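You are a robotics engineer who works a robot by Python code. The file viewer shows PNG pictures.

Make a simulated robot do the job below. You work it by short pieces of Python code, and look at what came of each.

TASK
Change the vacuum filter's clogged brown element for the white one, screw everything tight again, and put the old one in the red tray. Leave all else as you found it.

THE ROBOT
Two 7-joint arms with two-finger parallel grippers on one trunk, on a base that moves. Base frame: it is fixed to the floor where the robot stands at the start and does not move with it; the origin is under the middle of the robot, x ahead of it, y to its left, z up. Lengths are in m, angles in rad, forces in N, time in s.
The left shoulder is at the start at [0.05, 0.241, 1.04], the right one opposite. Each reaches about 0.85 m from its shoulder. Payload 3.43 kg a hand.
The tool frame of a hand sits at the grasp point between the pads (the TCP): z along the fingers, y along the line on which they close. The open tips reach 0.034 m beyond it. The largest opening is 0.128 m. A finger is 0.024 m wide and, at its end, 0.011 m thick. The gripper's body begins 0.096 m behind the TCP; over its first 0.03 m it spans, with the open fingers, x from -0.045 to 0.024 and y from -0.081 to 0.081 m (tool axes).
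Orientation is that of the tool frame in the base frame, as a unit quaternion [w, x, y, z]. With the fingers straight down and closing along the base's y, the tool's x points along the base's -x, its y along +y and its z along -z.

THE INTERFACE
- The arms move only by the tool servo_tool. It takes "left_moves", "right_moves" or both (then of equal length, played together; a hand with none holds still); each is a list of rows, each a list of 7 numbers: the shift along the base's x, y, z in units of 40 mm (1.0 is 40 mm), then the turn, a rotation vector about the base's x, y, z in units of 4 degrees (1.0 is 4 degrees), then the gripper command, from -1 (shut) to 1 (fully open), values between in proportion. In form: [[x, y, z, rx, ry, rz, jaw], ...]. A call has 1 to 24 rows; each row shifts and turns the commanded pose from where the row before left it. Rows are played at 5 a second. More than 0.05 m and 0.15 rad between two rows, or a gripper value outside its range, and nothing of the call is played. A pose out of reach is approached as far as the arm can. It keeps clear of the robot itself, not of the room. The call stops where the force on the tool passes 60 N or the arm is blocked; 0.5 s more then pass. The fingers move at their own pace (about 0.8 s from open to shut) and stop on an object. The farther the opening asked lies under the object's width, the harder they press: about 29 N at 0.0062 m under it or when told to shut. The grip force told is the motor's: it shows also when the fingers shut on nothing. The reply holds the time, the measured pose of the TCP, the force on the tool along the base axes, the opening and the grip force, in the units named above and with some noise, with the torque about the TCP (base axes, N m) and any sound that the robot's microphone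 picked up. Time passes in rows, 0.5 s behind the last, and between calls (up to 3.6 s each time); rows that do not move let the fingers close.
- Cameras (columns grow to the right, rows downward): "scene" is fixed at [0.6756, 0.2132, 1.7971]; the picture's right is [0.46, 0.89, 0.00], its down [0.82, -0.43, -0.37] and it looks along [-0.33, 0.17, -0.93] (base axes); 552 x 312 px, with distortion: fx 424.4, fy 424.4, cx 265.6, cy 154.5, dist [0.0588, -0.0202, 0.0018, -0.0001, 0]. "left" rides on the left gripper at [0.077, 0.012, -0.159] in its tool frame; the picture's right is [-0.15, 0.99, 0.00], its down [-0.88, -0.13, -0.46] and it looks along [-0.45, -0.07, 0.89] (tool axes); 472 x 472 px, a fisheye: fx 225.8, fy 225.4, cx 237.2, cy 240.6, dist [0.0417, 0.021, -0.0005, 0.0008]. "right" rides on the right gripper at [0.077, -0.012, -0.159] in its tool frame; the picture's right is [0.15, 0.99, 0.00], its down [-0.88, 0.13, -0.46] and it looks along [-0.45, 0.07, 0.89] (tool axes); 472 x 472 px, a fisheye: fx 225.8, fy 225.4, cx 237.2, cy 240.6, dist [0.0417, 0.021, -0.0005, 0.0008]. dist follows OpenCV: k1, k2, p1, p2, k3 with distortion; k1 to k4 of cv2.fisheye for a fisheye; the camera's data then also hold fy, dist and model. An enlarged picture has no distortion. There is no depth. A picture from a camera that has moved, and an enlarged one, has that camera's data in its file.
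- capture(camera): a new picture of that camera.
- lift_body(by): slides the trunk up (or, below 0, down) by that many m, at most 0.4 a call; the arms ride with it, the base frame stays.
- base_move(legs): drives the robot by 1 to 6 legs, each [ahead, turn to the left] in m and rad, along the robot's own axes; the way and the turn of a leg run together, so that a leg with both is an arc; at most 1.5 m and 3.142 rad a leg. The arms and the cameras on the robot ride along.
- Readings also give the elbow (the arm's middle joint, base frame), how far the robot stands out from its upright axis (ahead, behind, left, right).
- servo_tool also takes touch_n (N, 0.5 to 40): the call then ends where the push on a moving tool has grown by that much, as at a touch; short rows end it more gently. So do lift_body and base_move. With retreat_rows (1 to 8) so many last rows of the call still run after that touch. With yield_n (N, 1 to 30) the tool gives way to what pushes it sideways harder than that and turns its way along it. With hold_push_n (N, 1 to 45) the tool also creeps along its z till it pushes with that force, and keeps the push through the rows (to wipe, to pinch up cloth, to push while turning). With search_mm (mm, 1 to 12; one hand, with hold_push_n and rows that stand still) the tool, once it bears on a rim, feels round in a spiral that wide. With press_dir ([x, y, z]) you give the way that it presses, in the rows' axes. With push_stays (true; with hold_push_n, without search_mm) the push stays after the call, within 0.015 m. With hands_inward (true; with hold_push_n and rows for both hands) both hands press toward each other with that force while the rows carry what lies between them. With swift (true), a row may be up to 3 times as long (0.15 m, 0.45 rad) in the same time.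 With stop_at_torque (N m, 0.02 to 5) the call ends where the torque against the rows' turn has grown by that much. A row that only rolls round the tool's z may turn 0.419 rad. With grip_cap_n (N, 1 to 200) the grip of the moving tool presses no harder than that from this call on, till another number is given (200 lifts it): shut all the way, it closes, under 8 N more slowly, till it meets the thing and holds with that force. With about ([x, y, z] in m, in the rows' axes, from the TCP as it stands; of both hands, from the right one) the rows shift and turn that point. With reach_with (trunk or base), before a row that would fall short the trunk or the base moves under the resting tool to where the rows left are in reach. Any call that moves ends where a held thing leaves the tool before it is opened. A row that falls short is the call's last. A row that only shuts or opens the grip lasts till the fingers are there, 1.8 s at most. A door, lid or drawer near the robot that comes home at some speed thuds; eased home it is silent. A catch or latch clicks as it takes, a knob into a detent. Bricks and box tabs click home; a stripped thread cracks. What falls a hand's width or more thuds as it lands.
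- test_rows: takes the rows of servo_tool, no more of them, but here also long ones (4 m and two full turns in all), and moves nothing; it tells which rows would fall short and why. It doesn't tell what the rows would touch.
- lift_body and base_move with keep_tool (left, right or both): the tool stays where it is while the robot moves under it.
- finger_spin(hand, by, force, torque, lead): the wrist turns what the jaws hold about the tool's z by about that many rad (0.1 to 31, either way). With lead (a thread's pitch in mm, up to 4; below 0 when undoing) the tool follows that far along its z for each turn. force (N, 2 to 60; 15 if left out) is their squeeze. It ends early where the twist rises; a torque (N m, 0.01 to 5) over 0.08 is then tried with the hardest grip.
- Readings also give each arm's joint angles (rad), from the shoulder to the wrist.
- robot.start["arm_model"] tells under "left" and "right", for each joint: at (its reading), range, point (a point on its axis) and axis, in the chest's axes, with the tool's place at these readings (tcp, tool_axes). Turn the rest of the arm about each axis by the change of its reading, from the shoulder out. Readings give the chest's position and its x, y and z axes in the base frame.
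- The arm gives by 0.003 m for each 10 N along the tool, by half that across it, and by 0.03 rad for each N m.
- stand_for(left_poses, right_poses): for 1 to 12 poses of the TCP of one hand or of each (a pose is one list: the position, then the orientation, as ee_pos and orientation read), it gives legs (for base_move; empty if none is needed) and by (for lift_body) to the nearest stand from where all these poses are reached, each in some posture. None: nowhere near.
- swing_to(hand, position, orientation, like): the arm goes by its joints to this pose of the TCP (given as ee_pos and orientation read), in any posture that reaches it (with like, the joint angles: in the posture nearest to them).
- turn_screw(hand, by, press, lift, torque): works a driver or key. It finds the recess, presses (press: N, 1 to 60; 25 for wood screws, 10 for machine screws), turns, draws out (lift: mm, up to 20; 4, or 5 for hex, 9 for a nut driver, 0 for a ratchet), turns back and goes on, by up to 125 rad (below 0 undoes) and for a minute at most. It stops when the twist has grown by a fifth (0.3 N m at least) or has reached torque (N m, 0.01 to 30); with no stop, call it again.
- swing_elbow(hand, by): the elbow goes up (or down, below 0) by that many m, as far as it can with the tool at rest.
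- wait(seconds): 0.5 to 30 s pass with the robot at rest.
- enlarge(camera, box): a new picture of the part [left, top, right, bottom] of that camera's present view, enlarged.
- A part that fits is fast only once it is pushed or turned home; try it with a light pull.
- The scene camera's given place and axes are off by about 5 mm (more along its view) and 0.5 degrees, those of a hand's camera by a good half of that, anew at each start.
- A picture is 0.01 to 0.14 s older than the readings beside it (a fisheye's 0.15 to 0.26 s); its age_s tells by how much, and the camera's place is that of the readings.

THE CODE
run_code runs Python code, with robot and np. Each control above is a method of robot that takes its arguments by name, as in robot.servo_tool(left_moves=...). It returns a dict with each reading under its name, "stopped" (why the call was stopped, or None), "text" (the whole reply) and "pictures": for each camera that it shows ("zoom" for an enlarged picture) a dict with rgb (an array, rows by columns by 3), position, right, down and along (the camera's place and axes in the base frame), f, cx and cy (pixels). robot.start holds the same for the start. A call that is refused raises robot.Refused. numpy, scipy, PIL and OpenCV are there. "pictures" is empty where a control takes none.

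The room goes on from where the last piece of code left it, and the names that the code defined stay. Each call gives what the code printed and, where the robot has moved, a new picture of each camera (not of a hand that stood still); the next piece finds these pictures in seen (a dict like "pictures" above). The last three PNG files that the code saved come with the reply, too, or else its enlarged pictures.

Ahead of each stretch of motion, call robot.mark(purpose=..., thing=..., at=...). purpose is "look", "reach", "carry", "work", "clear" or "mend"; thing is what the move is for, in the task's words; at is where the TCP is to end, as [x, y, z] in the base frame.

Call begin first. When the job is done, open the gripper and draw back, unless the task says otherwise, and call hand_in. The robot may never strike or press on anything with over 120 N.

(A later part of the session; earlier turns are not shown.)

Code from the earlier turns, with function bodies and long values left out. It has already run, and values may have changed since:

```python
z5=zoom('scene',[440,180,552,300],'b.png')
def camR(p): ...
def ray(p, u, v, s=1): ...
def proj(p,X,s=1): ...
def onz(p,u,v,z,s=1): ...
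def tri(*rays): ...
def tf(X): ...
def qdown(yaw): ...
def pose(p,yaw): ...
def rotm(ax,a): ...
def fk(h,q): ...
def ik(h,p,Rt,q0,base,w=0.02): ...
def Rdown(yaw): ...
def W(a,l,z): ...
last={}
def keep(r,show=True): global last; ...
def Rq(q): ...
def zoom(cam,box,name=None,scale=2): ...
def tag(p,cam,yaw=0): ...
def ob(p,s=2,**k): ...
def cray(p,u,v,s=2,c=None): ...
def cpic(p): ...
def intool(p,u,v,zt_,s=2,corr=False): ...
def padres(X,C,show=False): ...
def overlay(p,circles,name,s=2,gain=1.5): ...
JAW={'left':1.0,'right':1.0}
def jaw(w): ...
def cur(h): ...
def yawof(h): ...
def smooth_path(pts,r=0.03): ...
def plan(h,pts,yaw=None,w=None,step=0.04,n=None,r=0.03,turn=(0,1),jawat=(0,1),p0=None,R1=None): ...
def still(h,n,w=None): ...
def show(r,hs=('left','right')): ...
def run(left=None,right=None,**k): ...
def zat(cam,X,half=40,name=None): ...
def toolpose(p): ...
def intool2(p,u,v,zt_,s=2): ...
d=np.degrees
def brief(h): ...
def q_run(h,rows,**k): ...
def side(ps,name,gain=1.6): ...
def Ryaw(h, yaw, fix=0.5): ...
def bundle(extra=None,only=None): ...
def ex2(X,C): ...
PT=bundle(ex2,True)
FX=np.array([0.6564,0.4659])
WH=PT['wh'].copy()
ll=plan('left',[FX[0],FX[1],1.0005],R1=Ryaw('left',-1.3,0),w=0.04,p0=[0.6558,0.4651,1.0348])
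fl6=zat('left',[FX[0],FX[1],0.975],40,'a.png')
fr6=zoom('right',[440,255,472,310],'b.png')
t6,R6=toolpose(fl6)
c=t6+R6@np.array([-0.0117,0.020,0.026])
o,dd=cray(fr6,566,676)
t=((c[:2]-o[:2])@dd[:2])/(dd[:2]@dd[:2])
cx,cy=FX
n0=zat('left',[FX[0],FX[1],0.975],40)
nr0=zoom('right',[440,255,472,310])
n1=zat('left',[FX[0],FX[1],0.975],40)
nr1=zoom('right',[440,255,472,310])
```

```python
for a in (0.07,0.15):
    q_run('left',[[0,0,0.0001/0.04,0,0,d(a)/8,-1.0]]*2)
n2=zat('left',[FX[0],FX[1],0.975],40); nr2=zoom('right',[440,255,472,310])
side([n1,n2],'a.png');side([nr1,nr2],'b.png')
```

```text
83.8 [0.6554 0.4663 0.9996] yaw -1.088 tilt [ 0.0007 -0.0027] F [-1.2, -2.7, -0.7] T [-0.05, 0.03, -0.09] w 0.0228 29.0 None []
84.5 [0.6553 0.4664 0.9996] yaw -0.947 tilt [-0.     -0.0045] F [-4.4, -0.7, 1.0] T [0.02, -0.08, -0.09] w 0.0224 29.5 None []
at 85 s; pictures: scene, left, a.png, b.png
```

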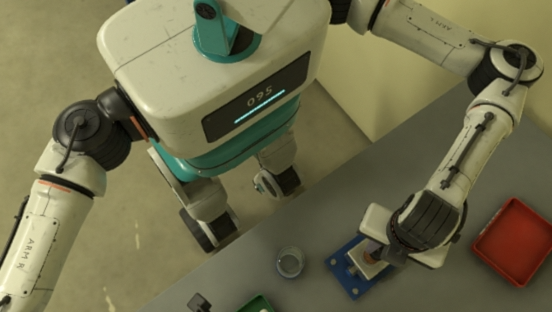

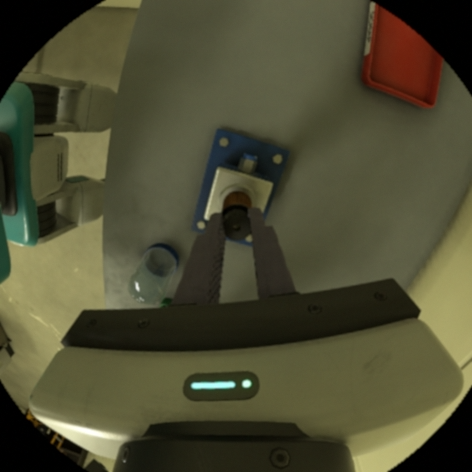

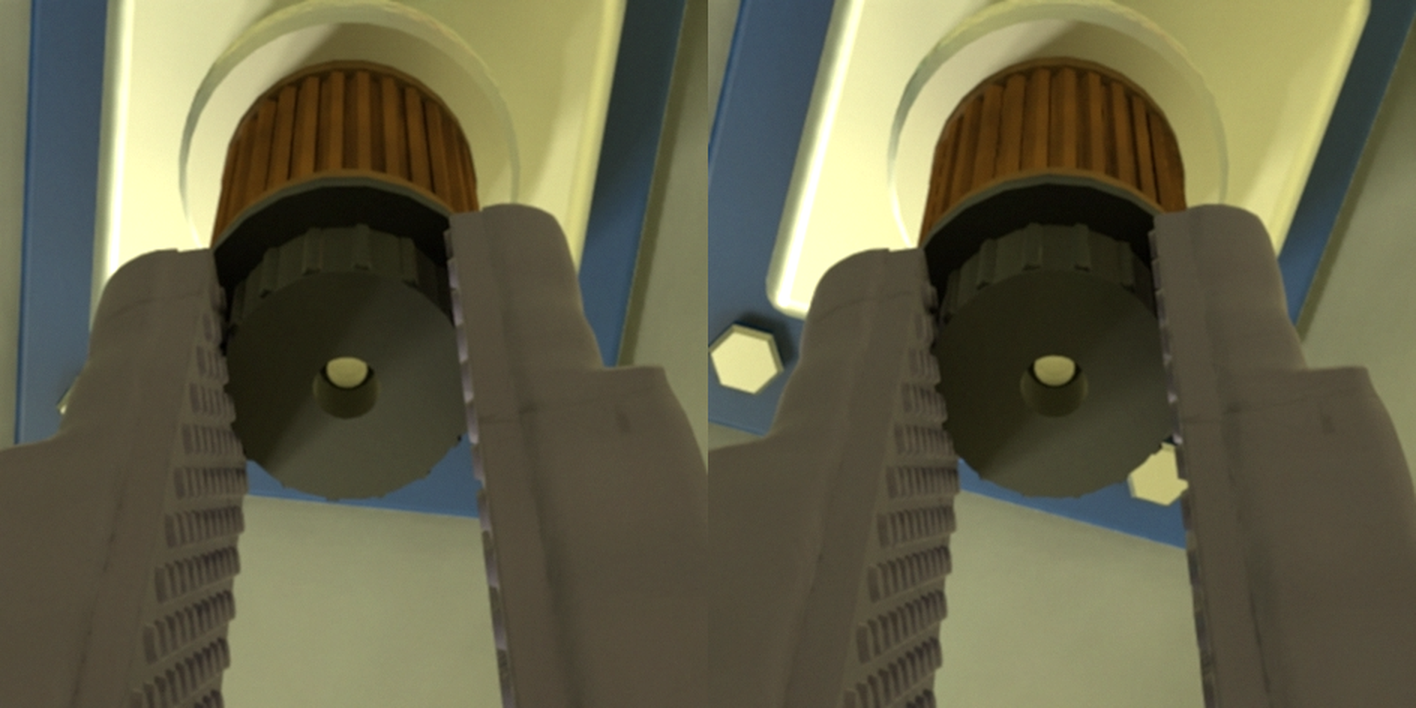

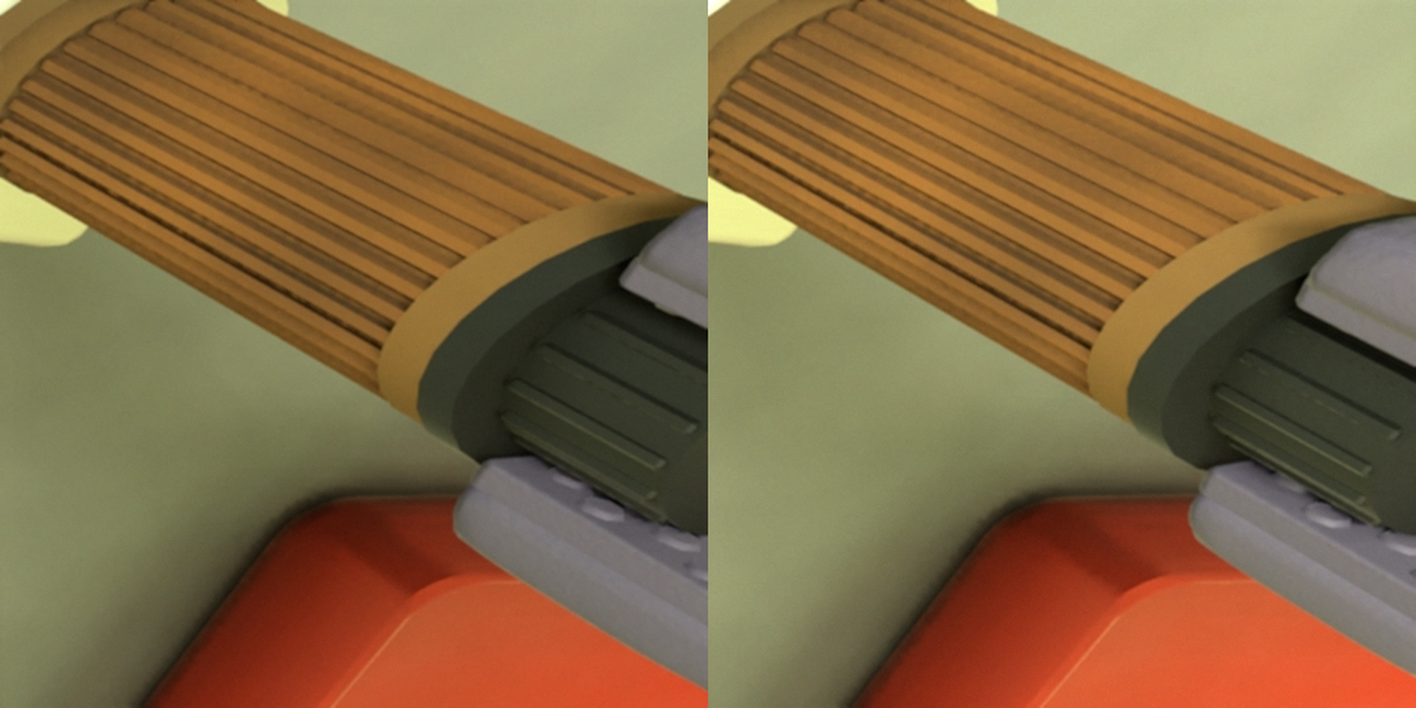

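```python
r=robot.finger_spin(hand='left',by=-6.28,force=29,torque=0.5,lead=-1.25); keep(r,False); show(r,['left'])
nr3=zoom('right',[440,255,472,310]); n3=zat('left',[FX[0],FX[1],0.975],40)
side([n2,n3],'a.png');side([nr2,nr3],'b.png')
```

```text
clock: 105.5
left_ee_pos: [0.6558, 0.4661, 1.0019]
left_orientation: [0.001, 0.455, 0.891, -0.001]
left_contact_force: [-0.1, -0.7, 0.0]
left_mean force: [-0.26, -0.1, -1.57]
left_wrist_torque: [-0.04, -0.02, -0.02]
left_grip_width: 0.0356
left_gripper_force: 0.1
left_joint angles: [1.457, 0.384, -1.307, 1.7, 1.494, -1.799, 0.188]
chest position: [0.2309, 0.3339, 1.1993]
fingers rolled: -6.283
strokes: 4
at 106 s; pictures: scene, left, a.png, b.png
```

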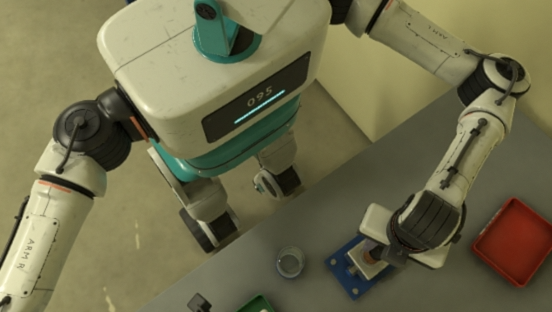

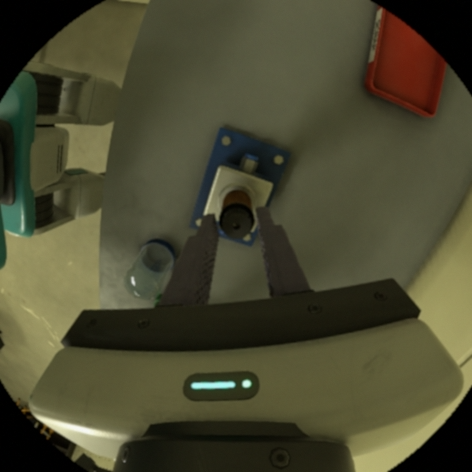

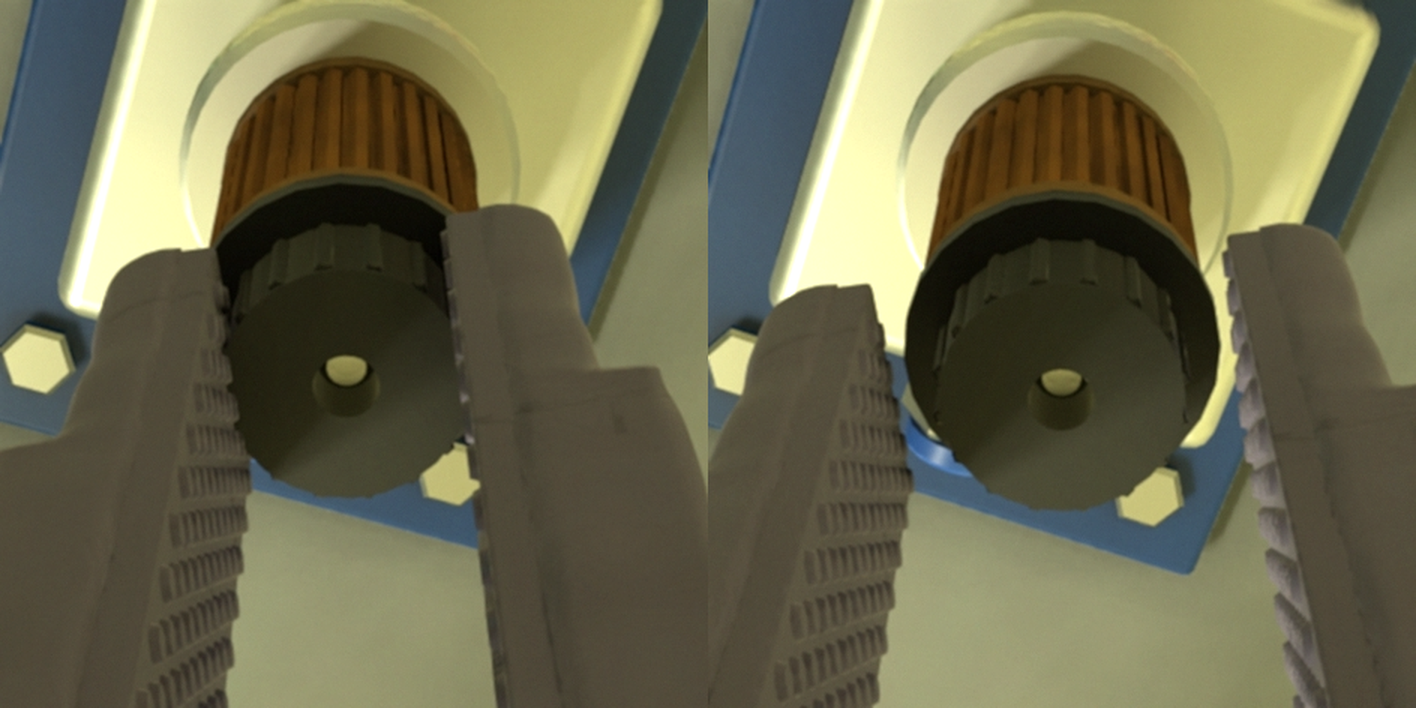

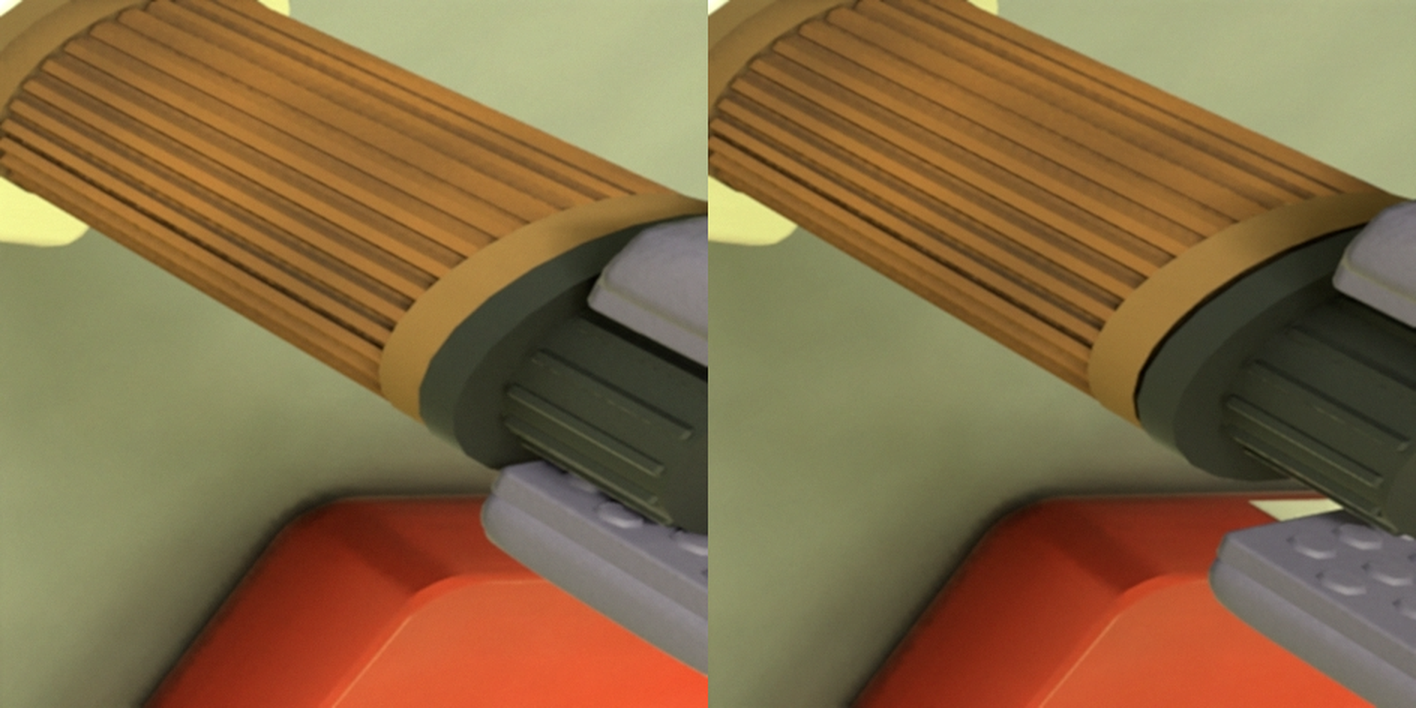

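```python
r=robot.finger_spin(hand='left',by=-31,force=20,torque=0.4,lead=-1.0); keep(r,False); show(r,['left'])
nr4=zoom('right',[440,255,472,310]); n4=zat('left',[FX[0],FX[1],0.98],40)
side([n3,n4],'a.png');side([nr3,nr4],'b.png')
```

```text
clock: 152.0
left_ee_pos: [0.6544, 0.4659, 1.0115]
left_orientation: [0.005, -0.683, 0.731, 0.001]
left_contact_force: [0.6, -1.2, 0.5]
left_wrist_torque: [0.02, -0.01, 0.04]
left_grip_width: 0.0225
left_gripper_force: 18.5
left_joint angles: [1.335, 0.34, -1.141, 1.709, 1.375, -1.943, 2.625]
chest position: [0.2294, 0.335, 1.2035]
fingers rolled: -21.293
strokes: 8
stopped: it has come off its thread and is still held
at 152 s; pictures: scene, left, a.png, b.png
```

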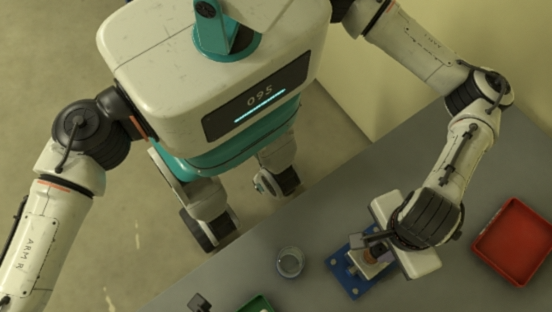

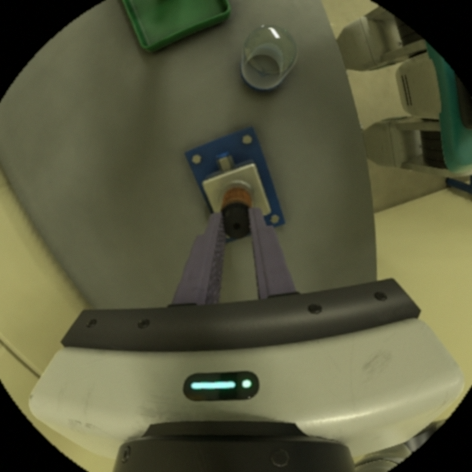

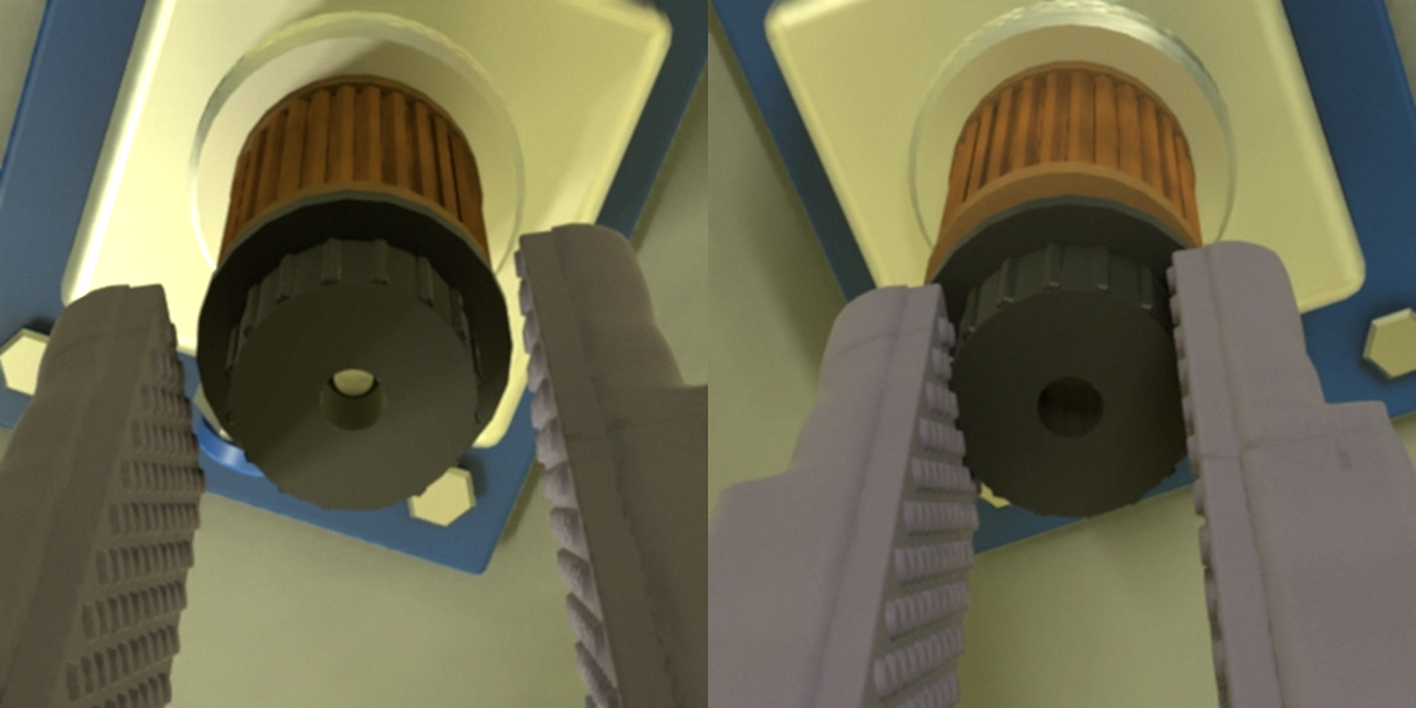

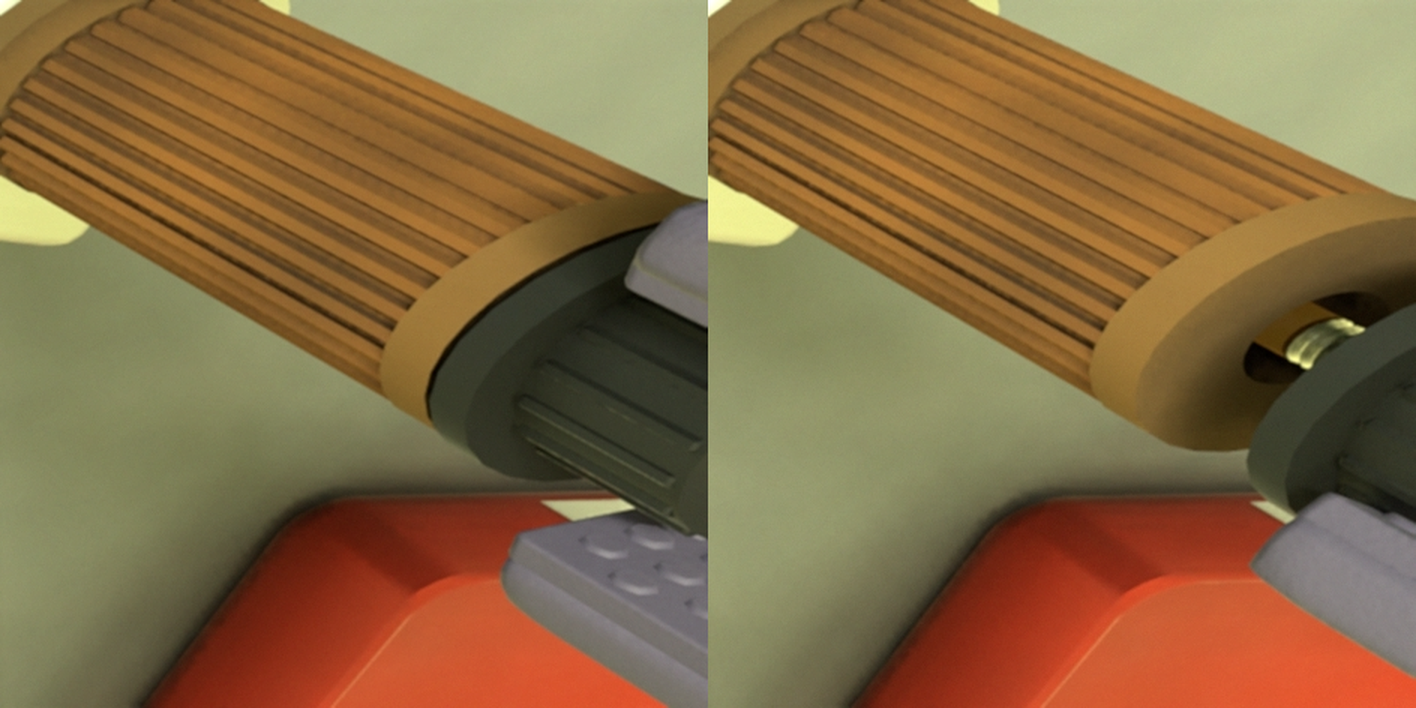

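```python
p=cur('left')[0]; F=np.array([FX[0],FX[1],0])
print('nut in tool',intool2(n4,(1070-708)/0.75,406/0.75,0.017))
NS=W(-0.03,0.14,0.897)
JAW['left']=-1.0
rows=plan('left',[[p[0]+0.001,p[1],1.05],[NS[0],NS[1],1.03],NS],R1=Ryaw('left',0.0,0.7),r=0.03,turn=(0.08,0.95),step=0.03)
print(len(rows),robot.test_rows(left_moves=rows)['text'])
robot.mark(purpose='carry',thing="filter's knurled nut (to the table)",at=[float(NS[0]),float(NS[1]),0.889])
q_run('left',rows)
if last['stopped'] is None:
    q_run('left',[[0,0,-0.002/0.04,0,0,0,-1.0]]*9,touch_n=2.5)
n5=zat('left',cur('left')[0]-[0,0,0.02],40,'a.png')
fr7=zat('right',[FX[0],FX[1],0.95],40,'b.png')
print(last['left_joint angles'],last['left_elbow'])
```

```text
nut in tool [0.0003 0.0001 0.017 ]
17 every row is in reach
155.7 [0.607  0.6007 0.8959] yaw -0.0 tilt [ 0.002 -0.004] F [0.6, -0.8, -0.4] T [0.01, -0.01, -0.01] w 0.022 28.6 None []
157.3 [0.6083 0.5995 0.8894] yaw -0.0 tilt [ 0.002 -0.002] F [0.2, 0.2, 0.9] T [-0.01, 0.01, -0.01] w 0.022 28.6 stopped in row 5 (left hand): the force on the tool changed by as much as was asked; the commanded pose now lies on the row's line, as far along as the tool got []
[1.293, 0.85, -1.482, 1.948, 1.358, -1.524, 0.935] [0.4131, 0.8303, 1.144]
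at 157 s; pictures: scene, left, a.png, b.png
```

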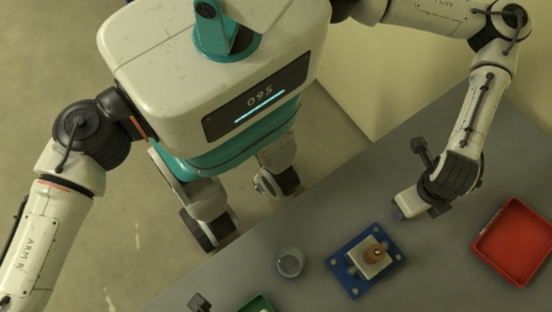

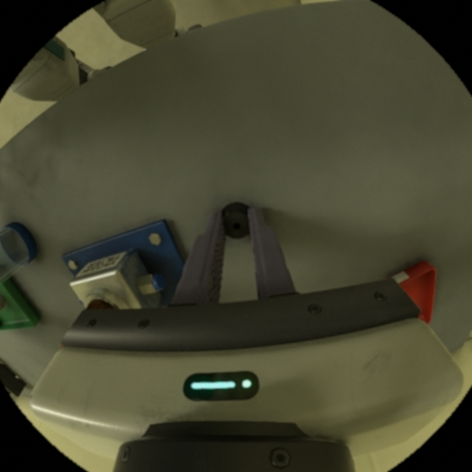

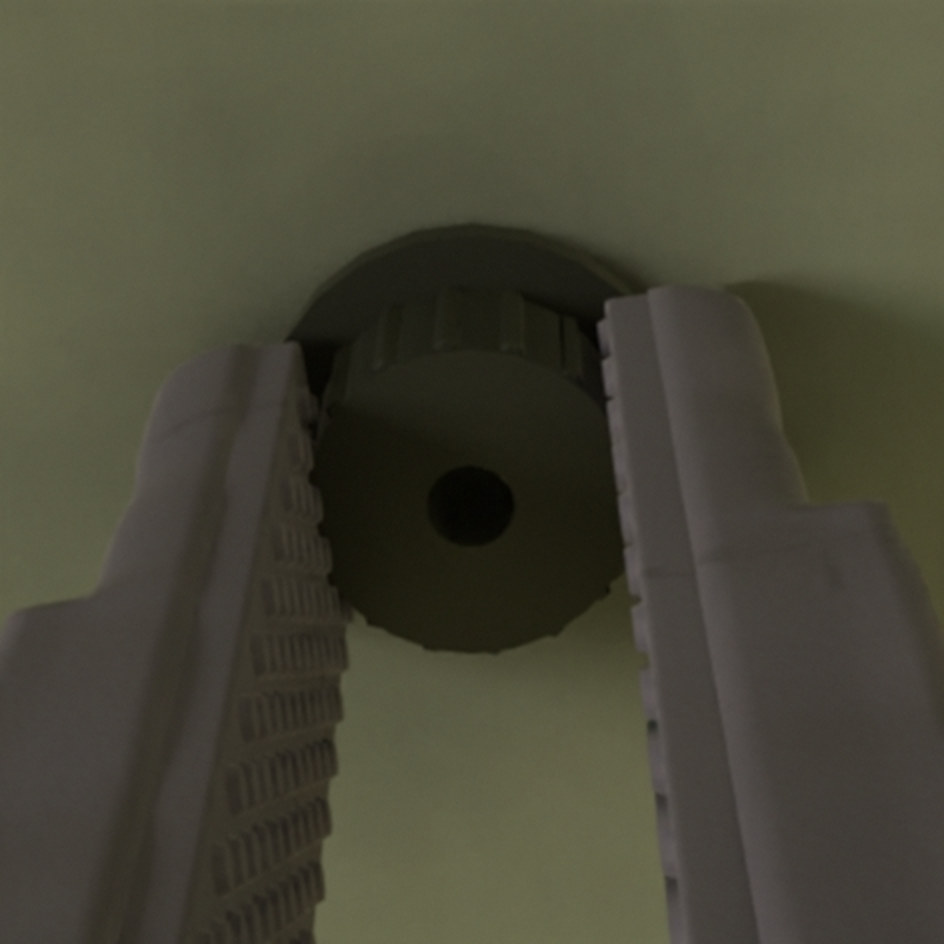

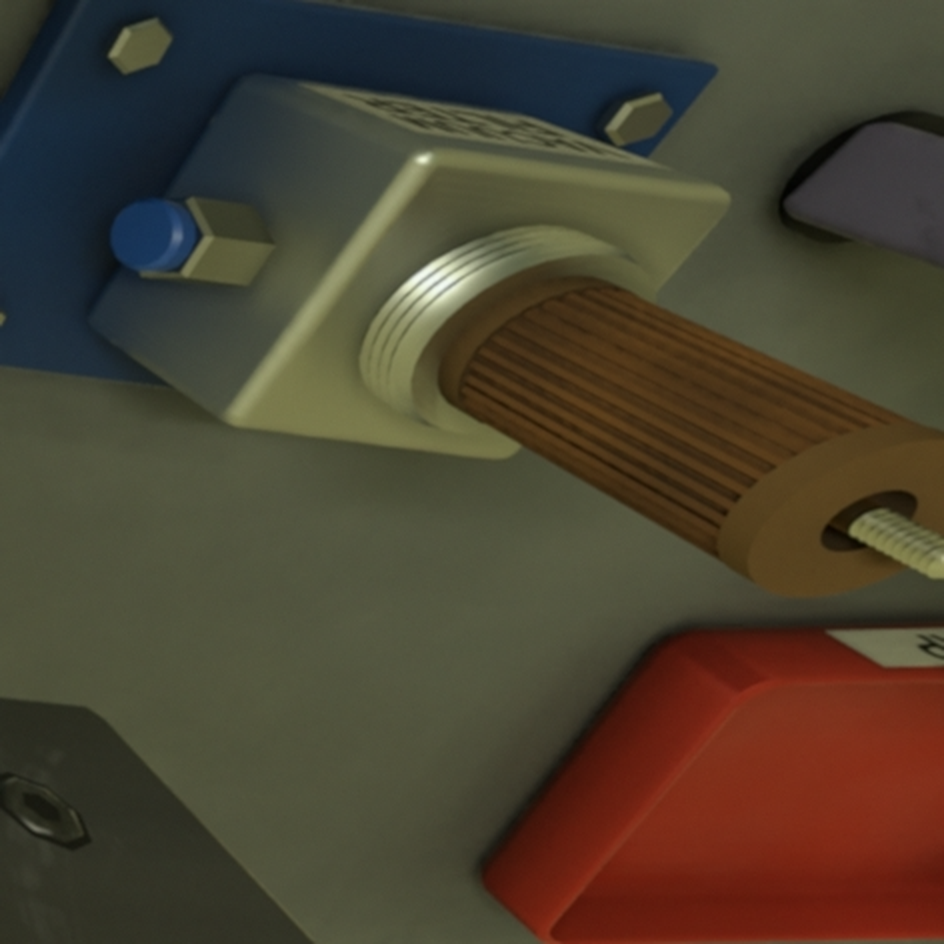

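```python
NUT=cur('left')[0].copy(); print('nut in tool',intool2(n5,471,506,0.017),toolpose(n5)[0])
robot.mark(purpose='clear',thing="filter's knurled nut",at=[float(NUT[0]),float(NUT[1]),0.89])
q_run('left',still('left',1,0.04))
robot.mark(purpose='reach',thing='clogged brown element (left hand), white element (right hand)',at=[float(FX[0]),float(FX[1]),0.966])
p=cur('left')[0]
ll=plan('left',[[p[0]+0.005,p[1]-0.012,1.03],[FX[0],FX[1],1.035],[FX[0],FX[1],0.966]],R1=Ryaw('left',-0.1,0.5),w=0.052,r=0.03,step=0.03,jawat=(0.1,0.5),p0=[0.6077,0.6001,p[2]])
rr=plan('right',[WH[0],WH[1],0.908],R1=Ryaw('right',0.15,0),w=0.052,n=6,p0=[0.6842,0.1647,0.9648])
rr=still('right',len(ll)-6)+rr
print(robot.test_rows(left_moves=ll,right_moves=rr)['text'])
run(left=ll,right=rr)
e0=zat('left',[FX[0],FX[1],0.96],45,'a.png')
w6=zat('right',WH-[0,0,0.01],50,'b.png')
```

```text
nut in tool [0.0003 0.0001 0.017 ] [0.6098 0.5985 0.8905]
158.0 [0.6083 0.5994 0.8894] yaw -0.0 tilt [ 0.002 -0.002] F [-0.3, -1.0, 0.3] T [0.01, -0.02, -0.04] w 0.0403 0.1 None [('left_mean force', [0.01, -0.3, -0.09]), ('right_mean force', [-0.04, 0.06, -0.02])]
every row is in reach
clock: 161.4
left_ee_pos: [0.657, 0.4652, 0.9654]
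left_orientation: [0.0, 0.051, 0.999, -0.002]
left_contact_force: [0.1, -1.0, -0.5]
left_wrist_torque: [0.0, -0.01, 0.0]
left_grip_width: 0.0505
left_gripper_force: 0.1
left_joint angles: [1.473, 0.407, -1.447, 1.705, 1.496, -1.663, 1.028]
right_ee_pos: [0.6827, 0.1644, 0.9084]
right_orientation: [-0.002, -0.076, 0.997, 0.0]
right_contact_force: [0.1, 0.2, -0.2]
right_wrist_torque: [0.04, 0.01, -0.02]
right_grip_width: 0.0523
right_gripper_force: 0.0
right_joint angles: [1.45, 0.942, -1.609, 1.943, -1.684, 1.473, -2.126]
left joints allow a turn about the tool's z of: [4.014, -1.92]
right joints allow a turn about the tool's z of: [5.061, -0.873]
chest position: [0.2281, 0.3326, 1.2019]
at 161 s; pictures: scene, right, left, a.png, b.png
```

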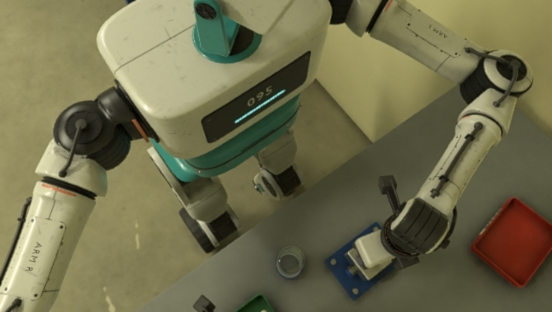

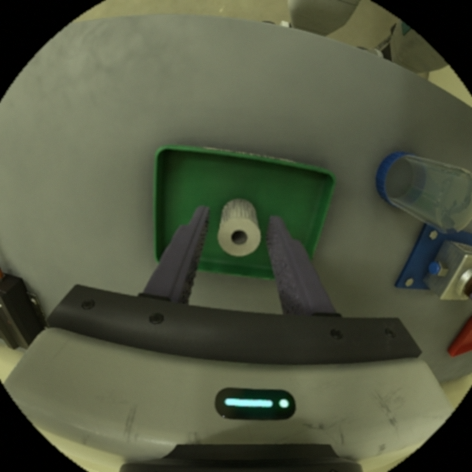

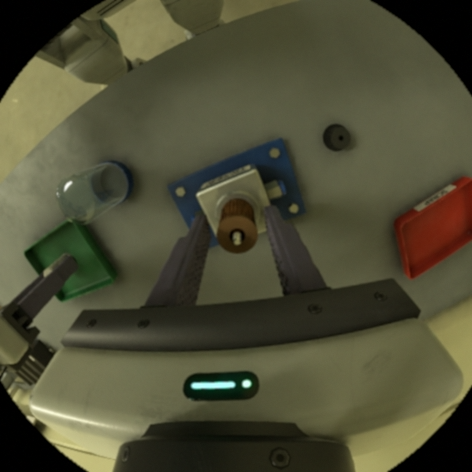

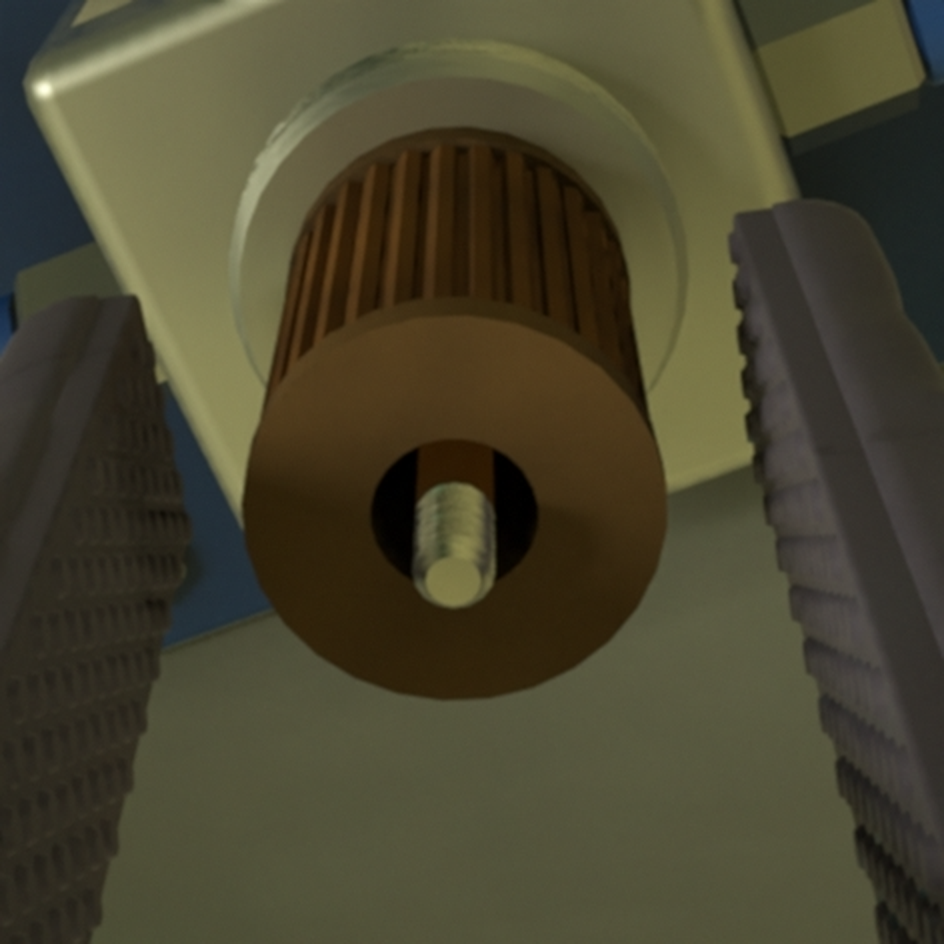

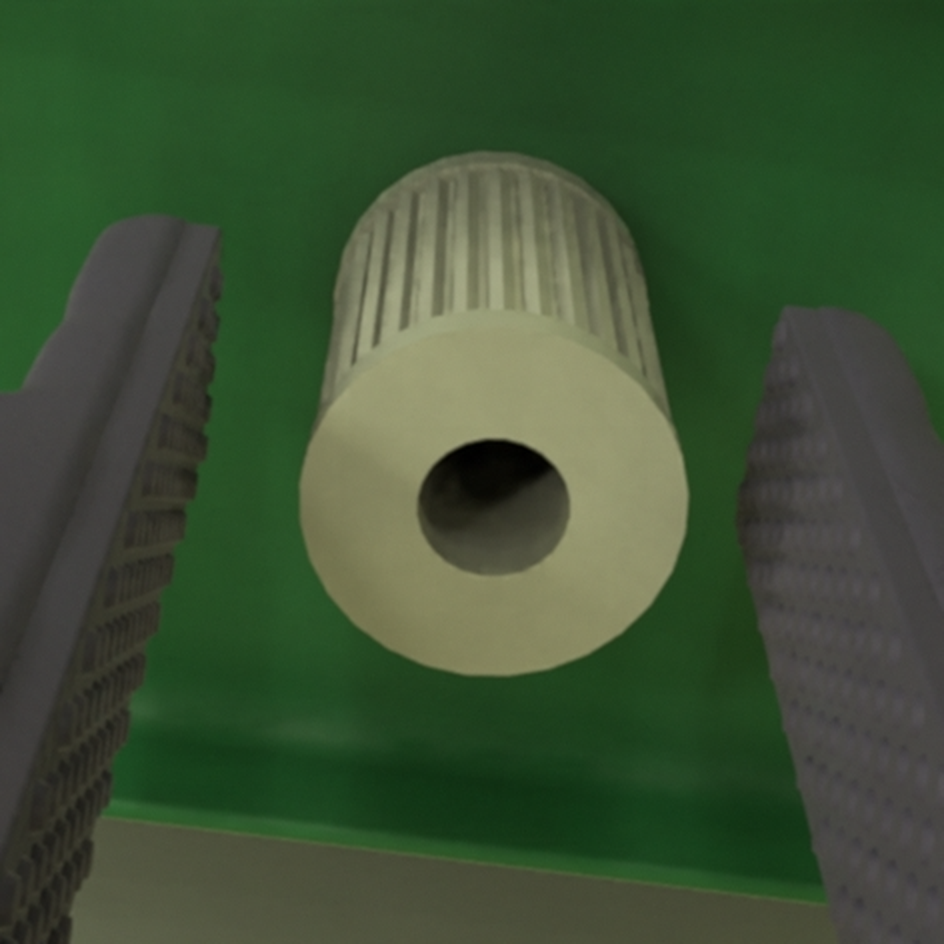

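```python
print('brown in tool',intool2(e0,455,512,0.9654-0.9675),'white in tool',intool2(w6,494,507,0.9084-0.9095))
ob(e0,stud=(453,582)); ob(w6,wh=(494,507))
n6=zat('left',NUT-[0,0,0.02],36,'a.png')
pl=dict(robot.capture(camera='left')['pictures']['left']); pl['cam']='left'; pl['Rt']=cur('left')[1]
c=[onz(cpic(z5),u,v,0.879,2) for u,v in ((905,88),(688,352),(942,562))]; RED=(c[0]+c[2])/2; print(c,RED,tf(RED))
print(onz(cpic(pl),396,218,0.879),onz(cpic(pl),411,280,0.879))
run(left=still('left',1,0),right=still('right',1,0),grip_cap_n=10)
```

```text
brown in tool [ 0.0006  0.0006 -0.0021] white in tool [ 0.0008 -0.     -0.0011]
[array([0.6883, 0.8275, 0.879 ]), array([0.7357, 0.6773, 0.879 ]), array([0.8473, 0.7155, 0.879 ])] [0.7678 0.7715 0.879 ] [0.1543 0.2863 0.879 ]
[0.7222 0.6679 0.879 ] [0.8452 0.7144 0.879 ]
clock: 163.3
left_ee_pos: [0.657, 0.4653, 0.9652]
left_orientation: [-0.001, 0.051, 0.999, -0.003]
left_contact_force: [-0.4, -0.7, 0.7]
left_mean force: [-0.08, -0.15, 0.13]
left_wrist_torque: [0.02, 0.03, 0.03]
left_grip_width: 0.032
left_gripper_force: 8.5
left_joint angles: [1.471, 0.407, -1.447, 1.705, 1.496, -1.663, 1.028]
right_ee_pos: [0.6827, 0.1643, 0.9084]
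right_orientation: [-0.001, -0.076, 0.997, 0.0]
right_contact_force: [-0.4, -0.1, -0.2]
right_mean force: [-0.09, -0.04, 0.13]
right_wrist_torque: [0.0, 0.01, 0.04]
right_grip_width: 0.0325
right_gripper_force: 8.6
right_joint angles: [1.45, 0.942, -1.609, 1.943, -1.684, 1.473, -2.126]
left joints allow a turn about the tool's z of: [4.014, -1.92]
right joints allow a turn about the tool's z of: [5.061, -0.873]
chest position: [0.2281, 0.3326, 1.2018]
at 163 s; pictures: scene, right, left, a.png
```

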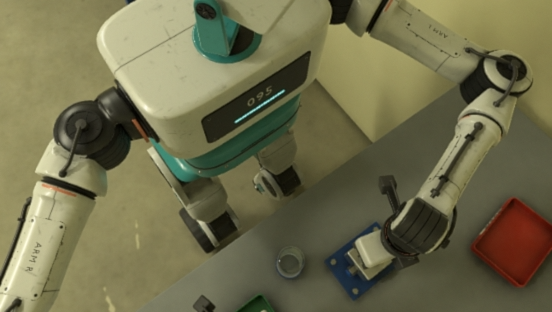

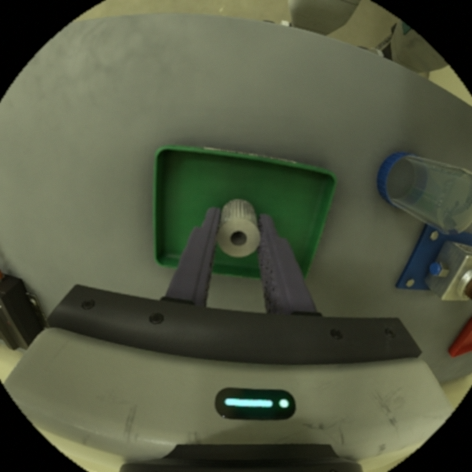

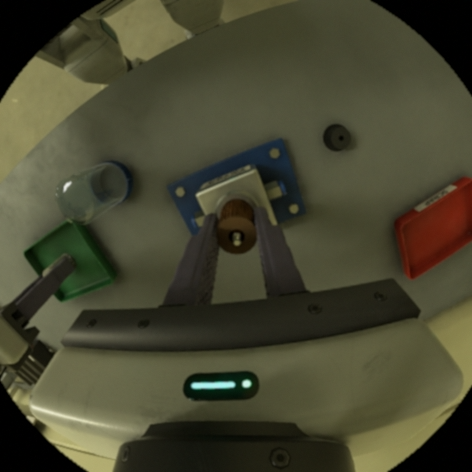

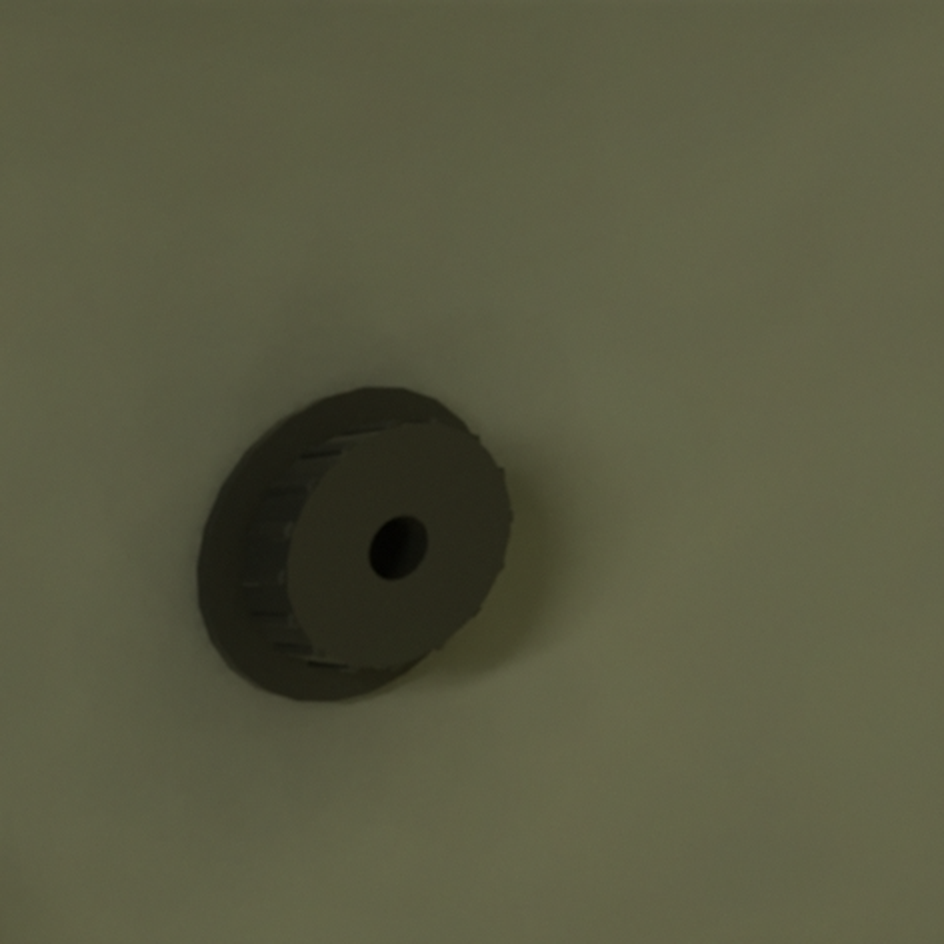

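```python
print('nut',onz(cpic(n6),398,547,0.8725,2))
p=cur('left')[0]; q=cur('right')[0]
RD=np.array([0.757,0.763,0.916])
ll=plan('left',[[p[0]-0.0005,p[1]+0.0005,1.07],[RD[0]-0.01,RD[1]-0.03,1.02],RD],R1=Ryaw('left',0.3,0.5),r=0.033,n=22,turn=(0.25,0.9))
rr=plan('right',[[q[0],q[1]+0.005,1.02],[FX[0]+0.004,FX[1]-0.04,1.06],[FX[0],FX[1],1.042]],R1=Ryaw('right',0.2,0),r=0.05,n=18,turn=(0.2,0.9),p0=[0.6833,0.1645,0.9083])
rr=still('right',4)+rr
print(robot.test_rows(left_moves=ll,right_moves=rr)['text'])
gap=np.linalg.norm((p+np.cumsum(np.array(ll)[:,:3],0)*0.04-q-np.cumsum(np.array(rr)[:,:3],0)*0.04)[:,:2],axis=1); print(gap.min())
assert gap.min()>0.25
robot.mark(purpose='carry',thing='clogged brown element to the red tray (left hand), white element to the filter (right hand)',at=[0.757,0.763,0.908])
run(left=ll,right=rr)
if last['stopped'] is None:
    q_run('left',[[0,0,-0.002/0.04,0,0,0,-1.0]]*9,touch_n=2.5)
e1=zat('left',cur('left')[0]-[0,0,0.03],80,'a.png')
w7=zat('right',[FX[0],FX[1],0.98],55,'b.png')
```

```text
nut [0.6085 0.5966 0.8725]
every row is in reach
0.3021087340763074
clock: 168.0
left_ee_pos: [0.7552, 0.764, 0.9175]
left_orientation: [-0.001, -0.15, 0.989, 0.001]
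left_contact_force: [-0.9, 0.2, 0.4]
left_wrist_torque: [0.0, 0.0, 0.0]
left_grip_width: 0.032
left_gripper_force: 8.0
left_joint angles: [1.424, 0.691, -1.452, 1.037, 1.459, -1.536, 0.482]
right_ee_pos: [0.6568, 0.4671, 1.0419]
right_orientation: [-0.001, -0.099, 0.995, 0.001]
right_contact_force: [0.1, 0.8, 0.2]
right_wrist_torque: [0.03, -0.02, 0.0]
right_grip_width: 0.0325
right_gripper_force: 8.2
right_joint angles: [1.709, 0.007, -1.504, 1.344, -1.45, 1.669, -1.834]
left joints allow a turn about the tool's z of: [3.491, -2.443]
right joints allow a turn about the tool's z of: [4.887, -1.047]
chest position: [0.2301, 0.3336, 1.2024]
169.9 [0.7565 0.7642 0.908 ] yaw 0.301 tilt [-0.0023  0.0017] F [0.0, 0.4, -0.2] T [-0.02, 0.01, -0.03] w 0.032 7.9 stopped in row 7 (left hand): the force on the tool changed by as much as was asked; the commanded pose now lies on the row's line, as far along as the tool got []
at 170 s; pictures: scene, right, left, a.png, b.png
```

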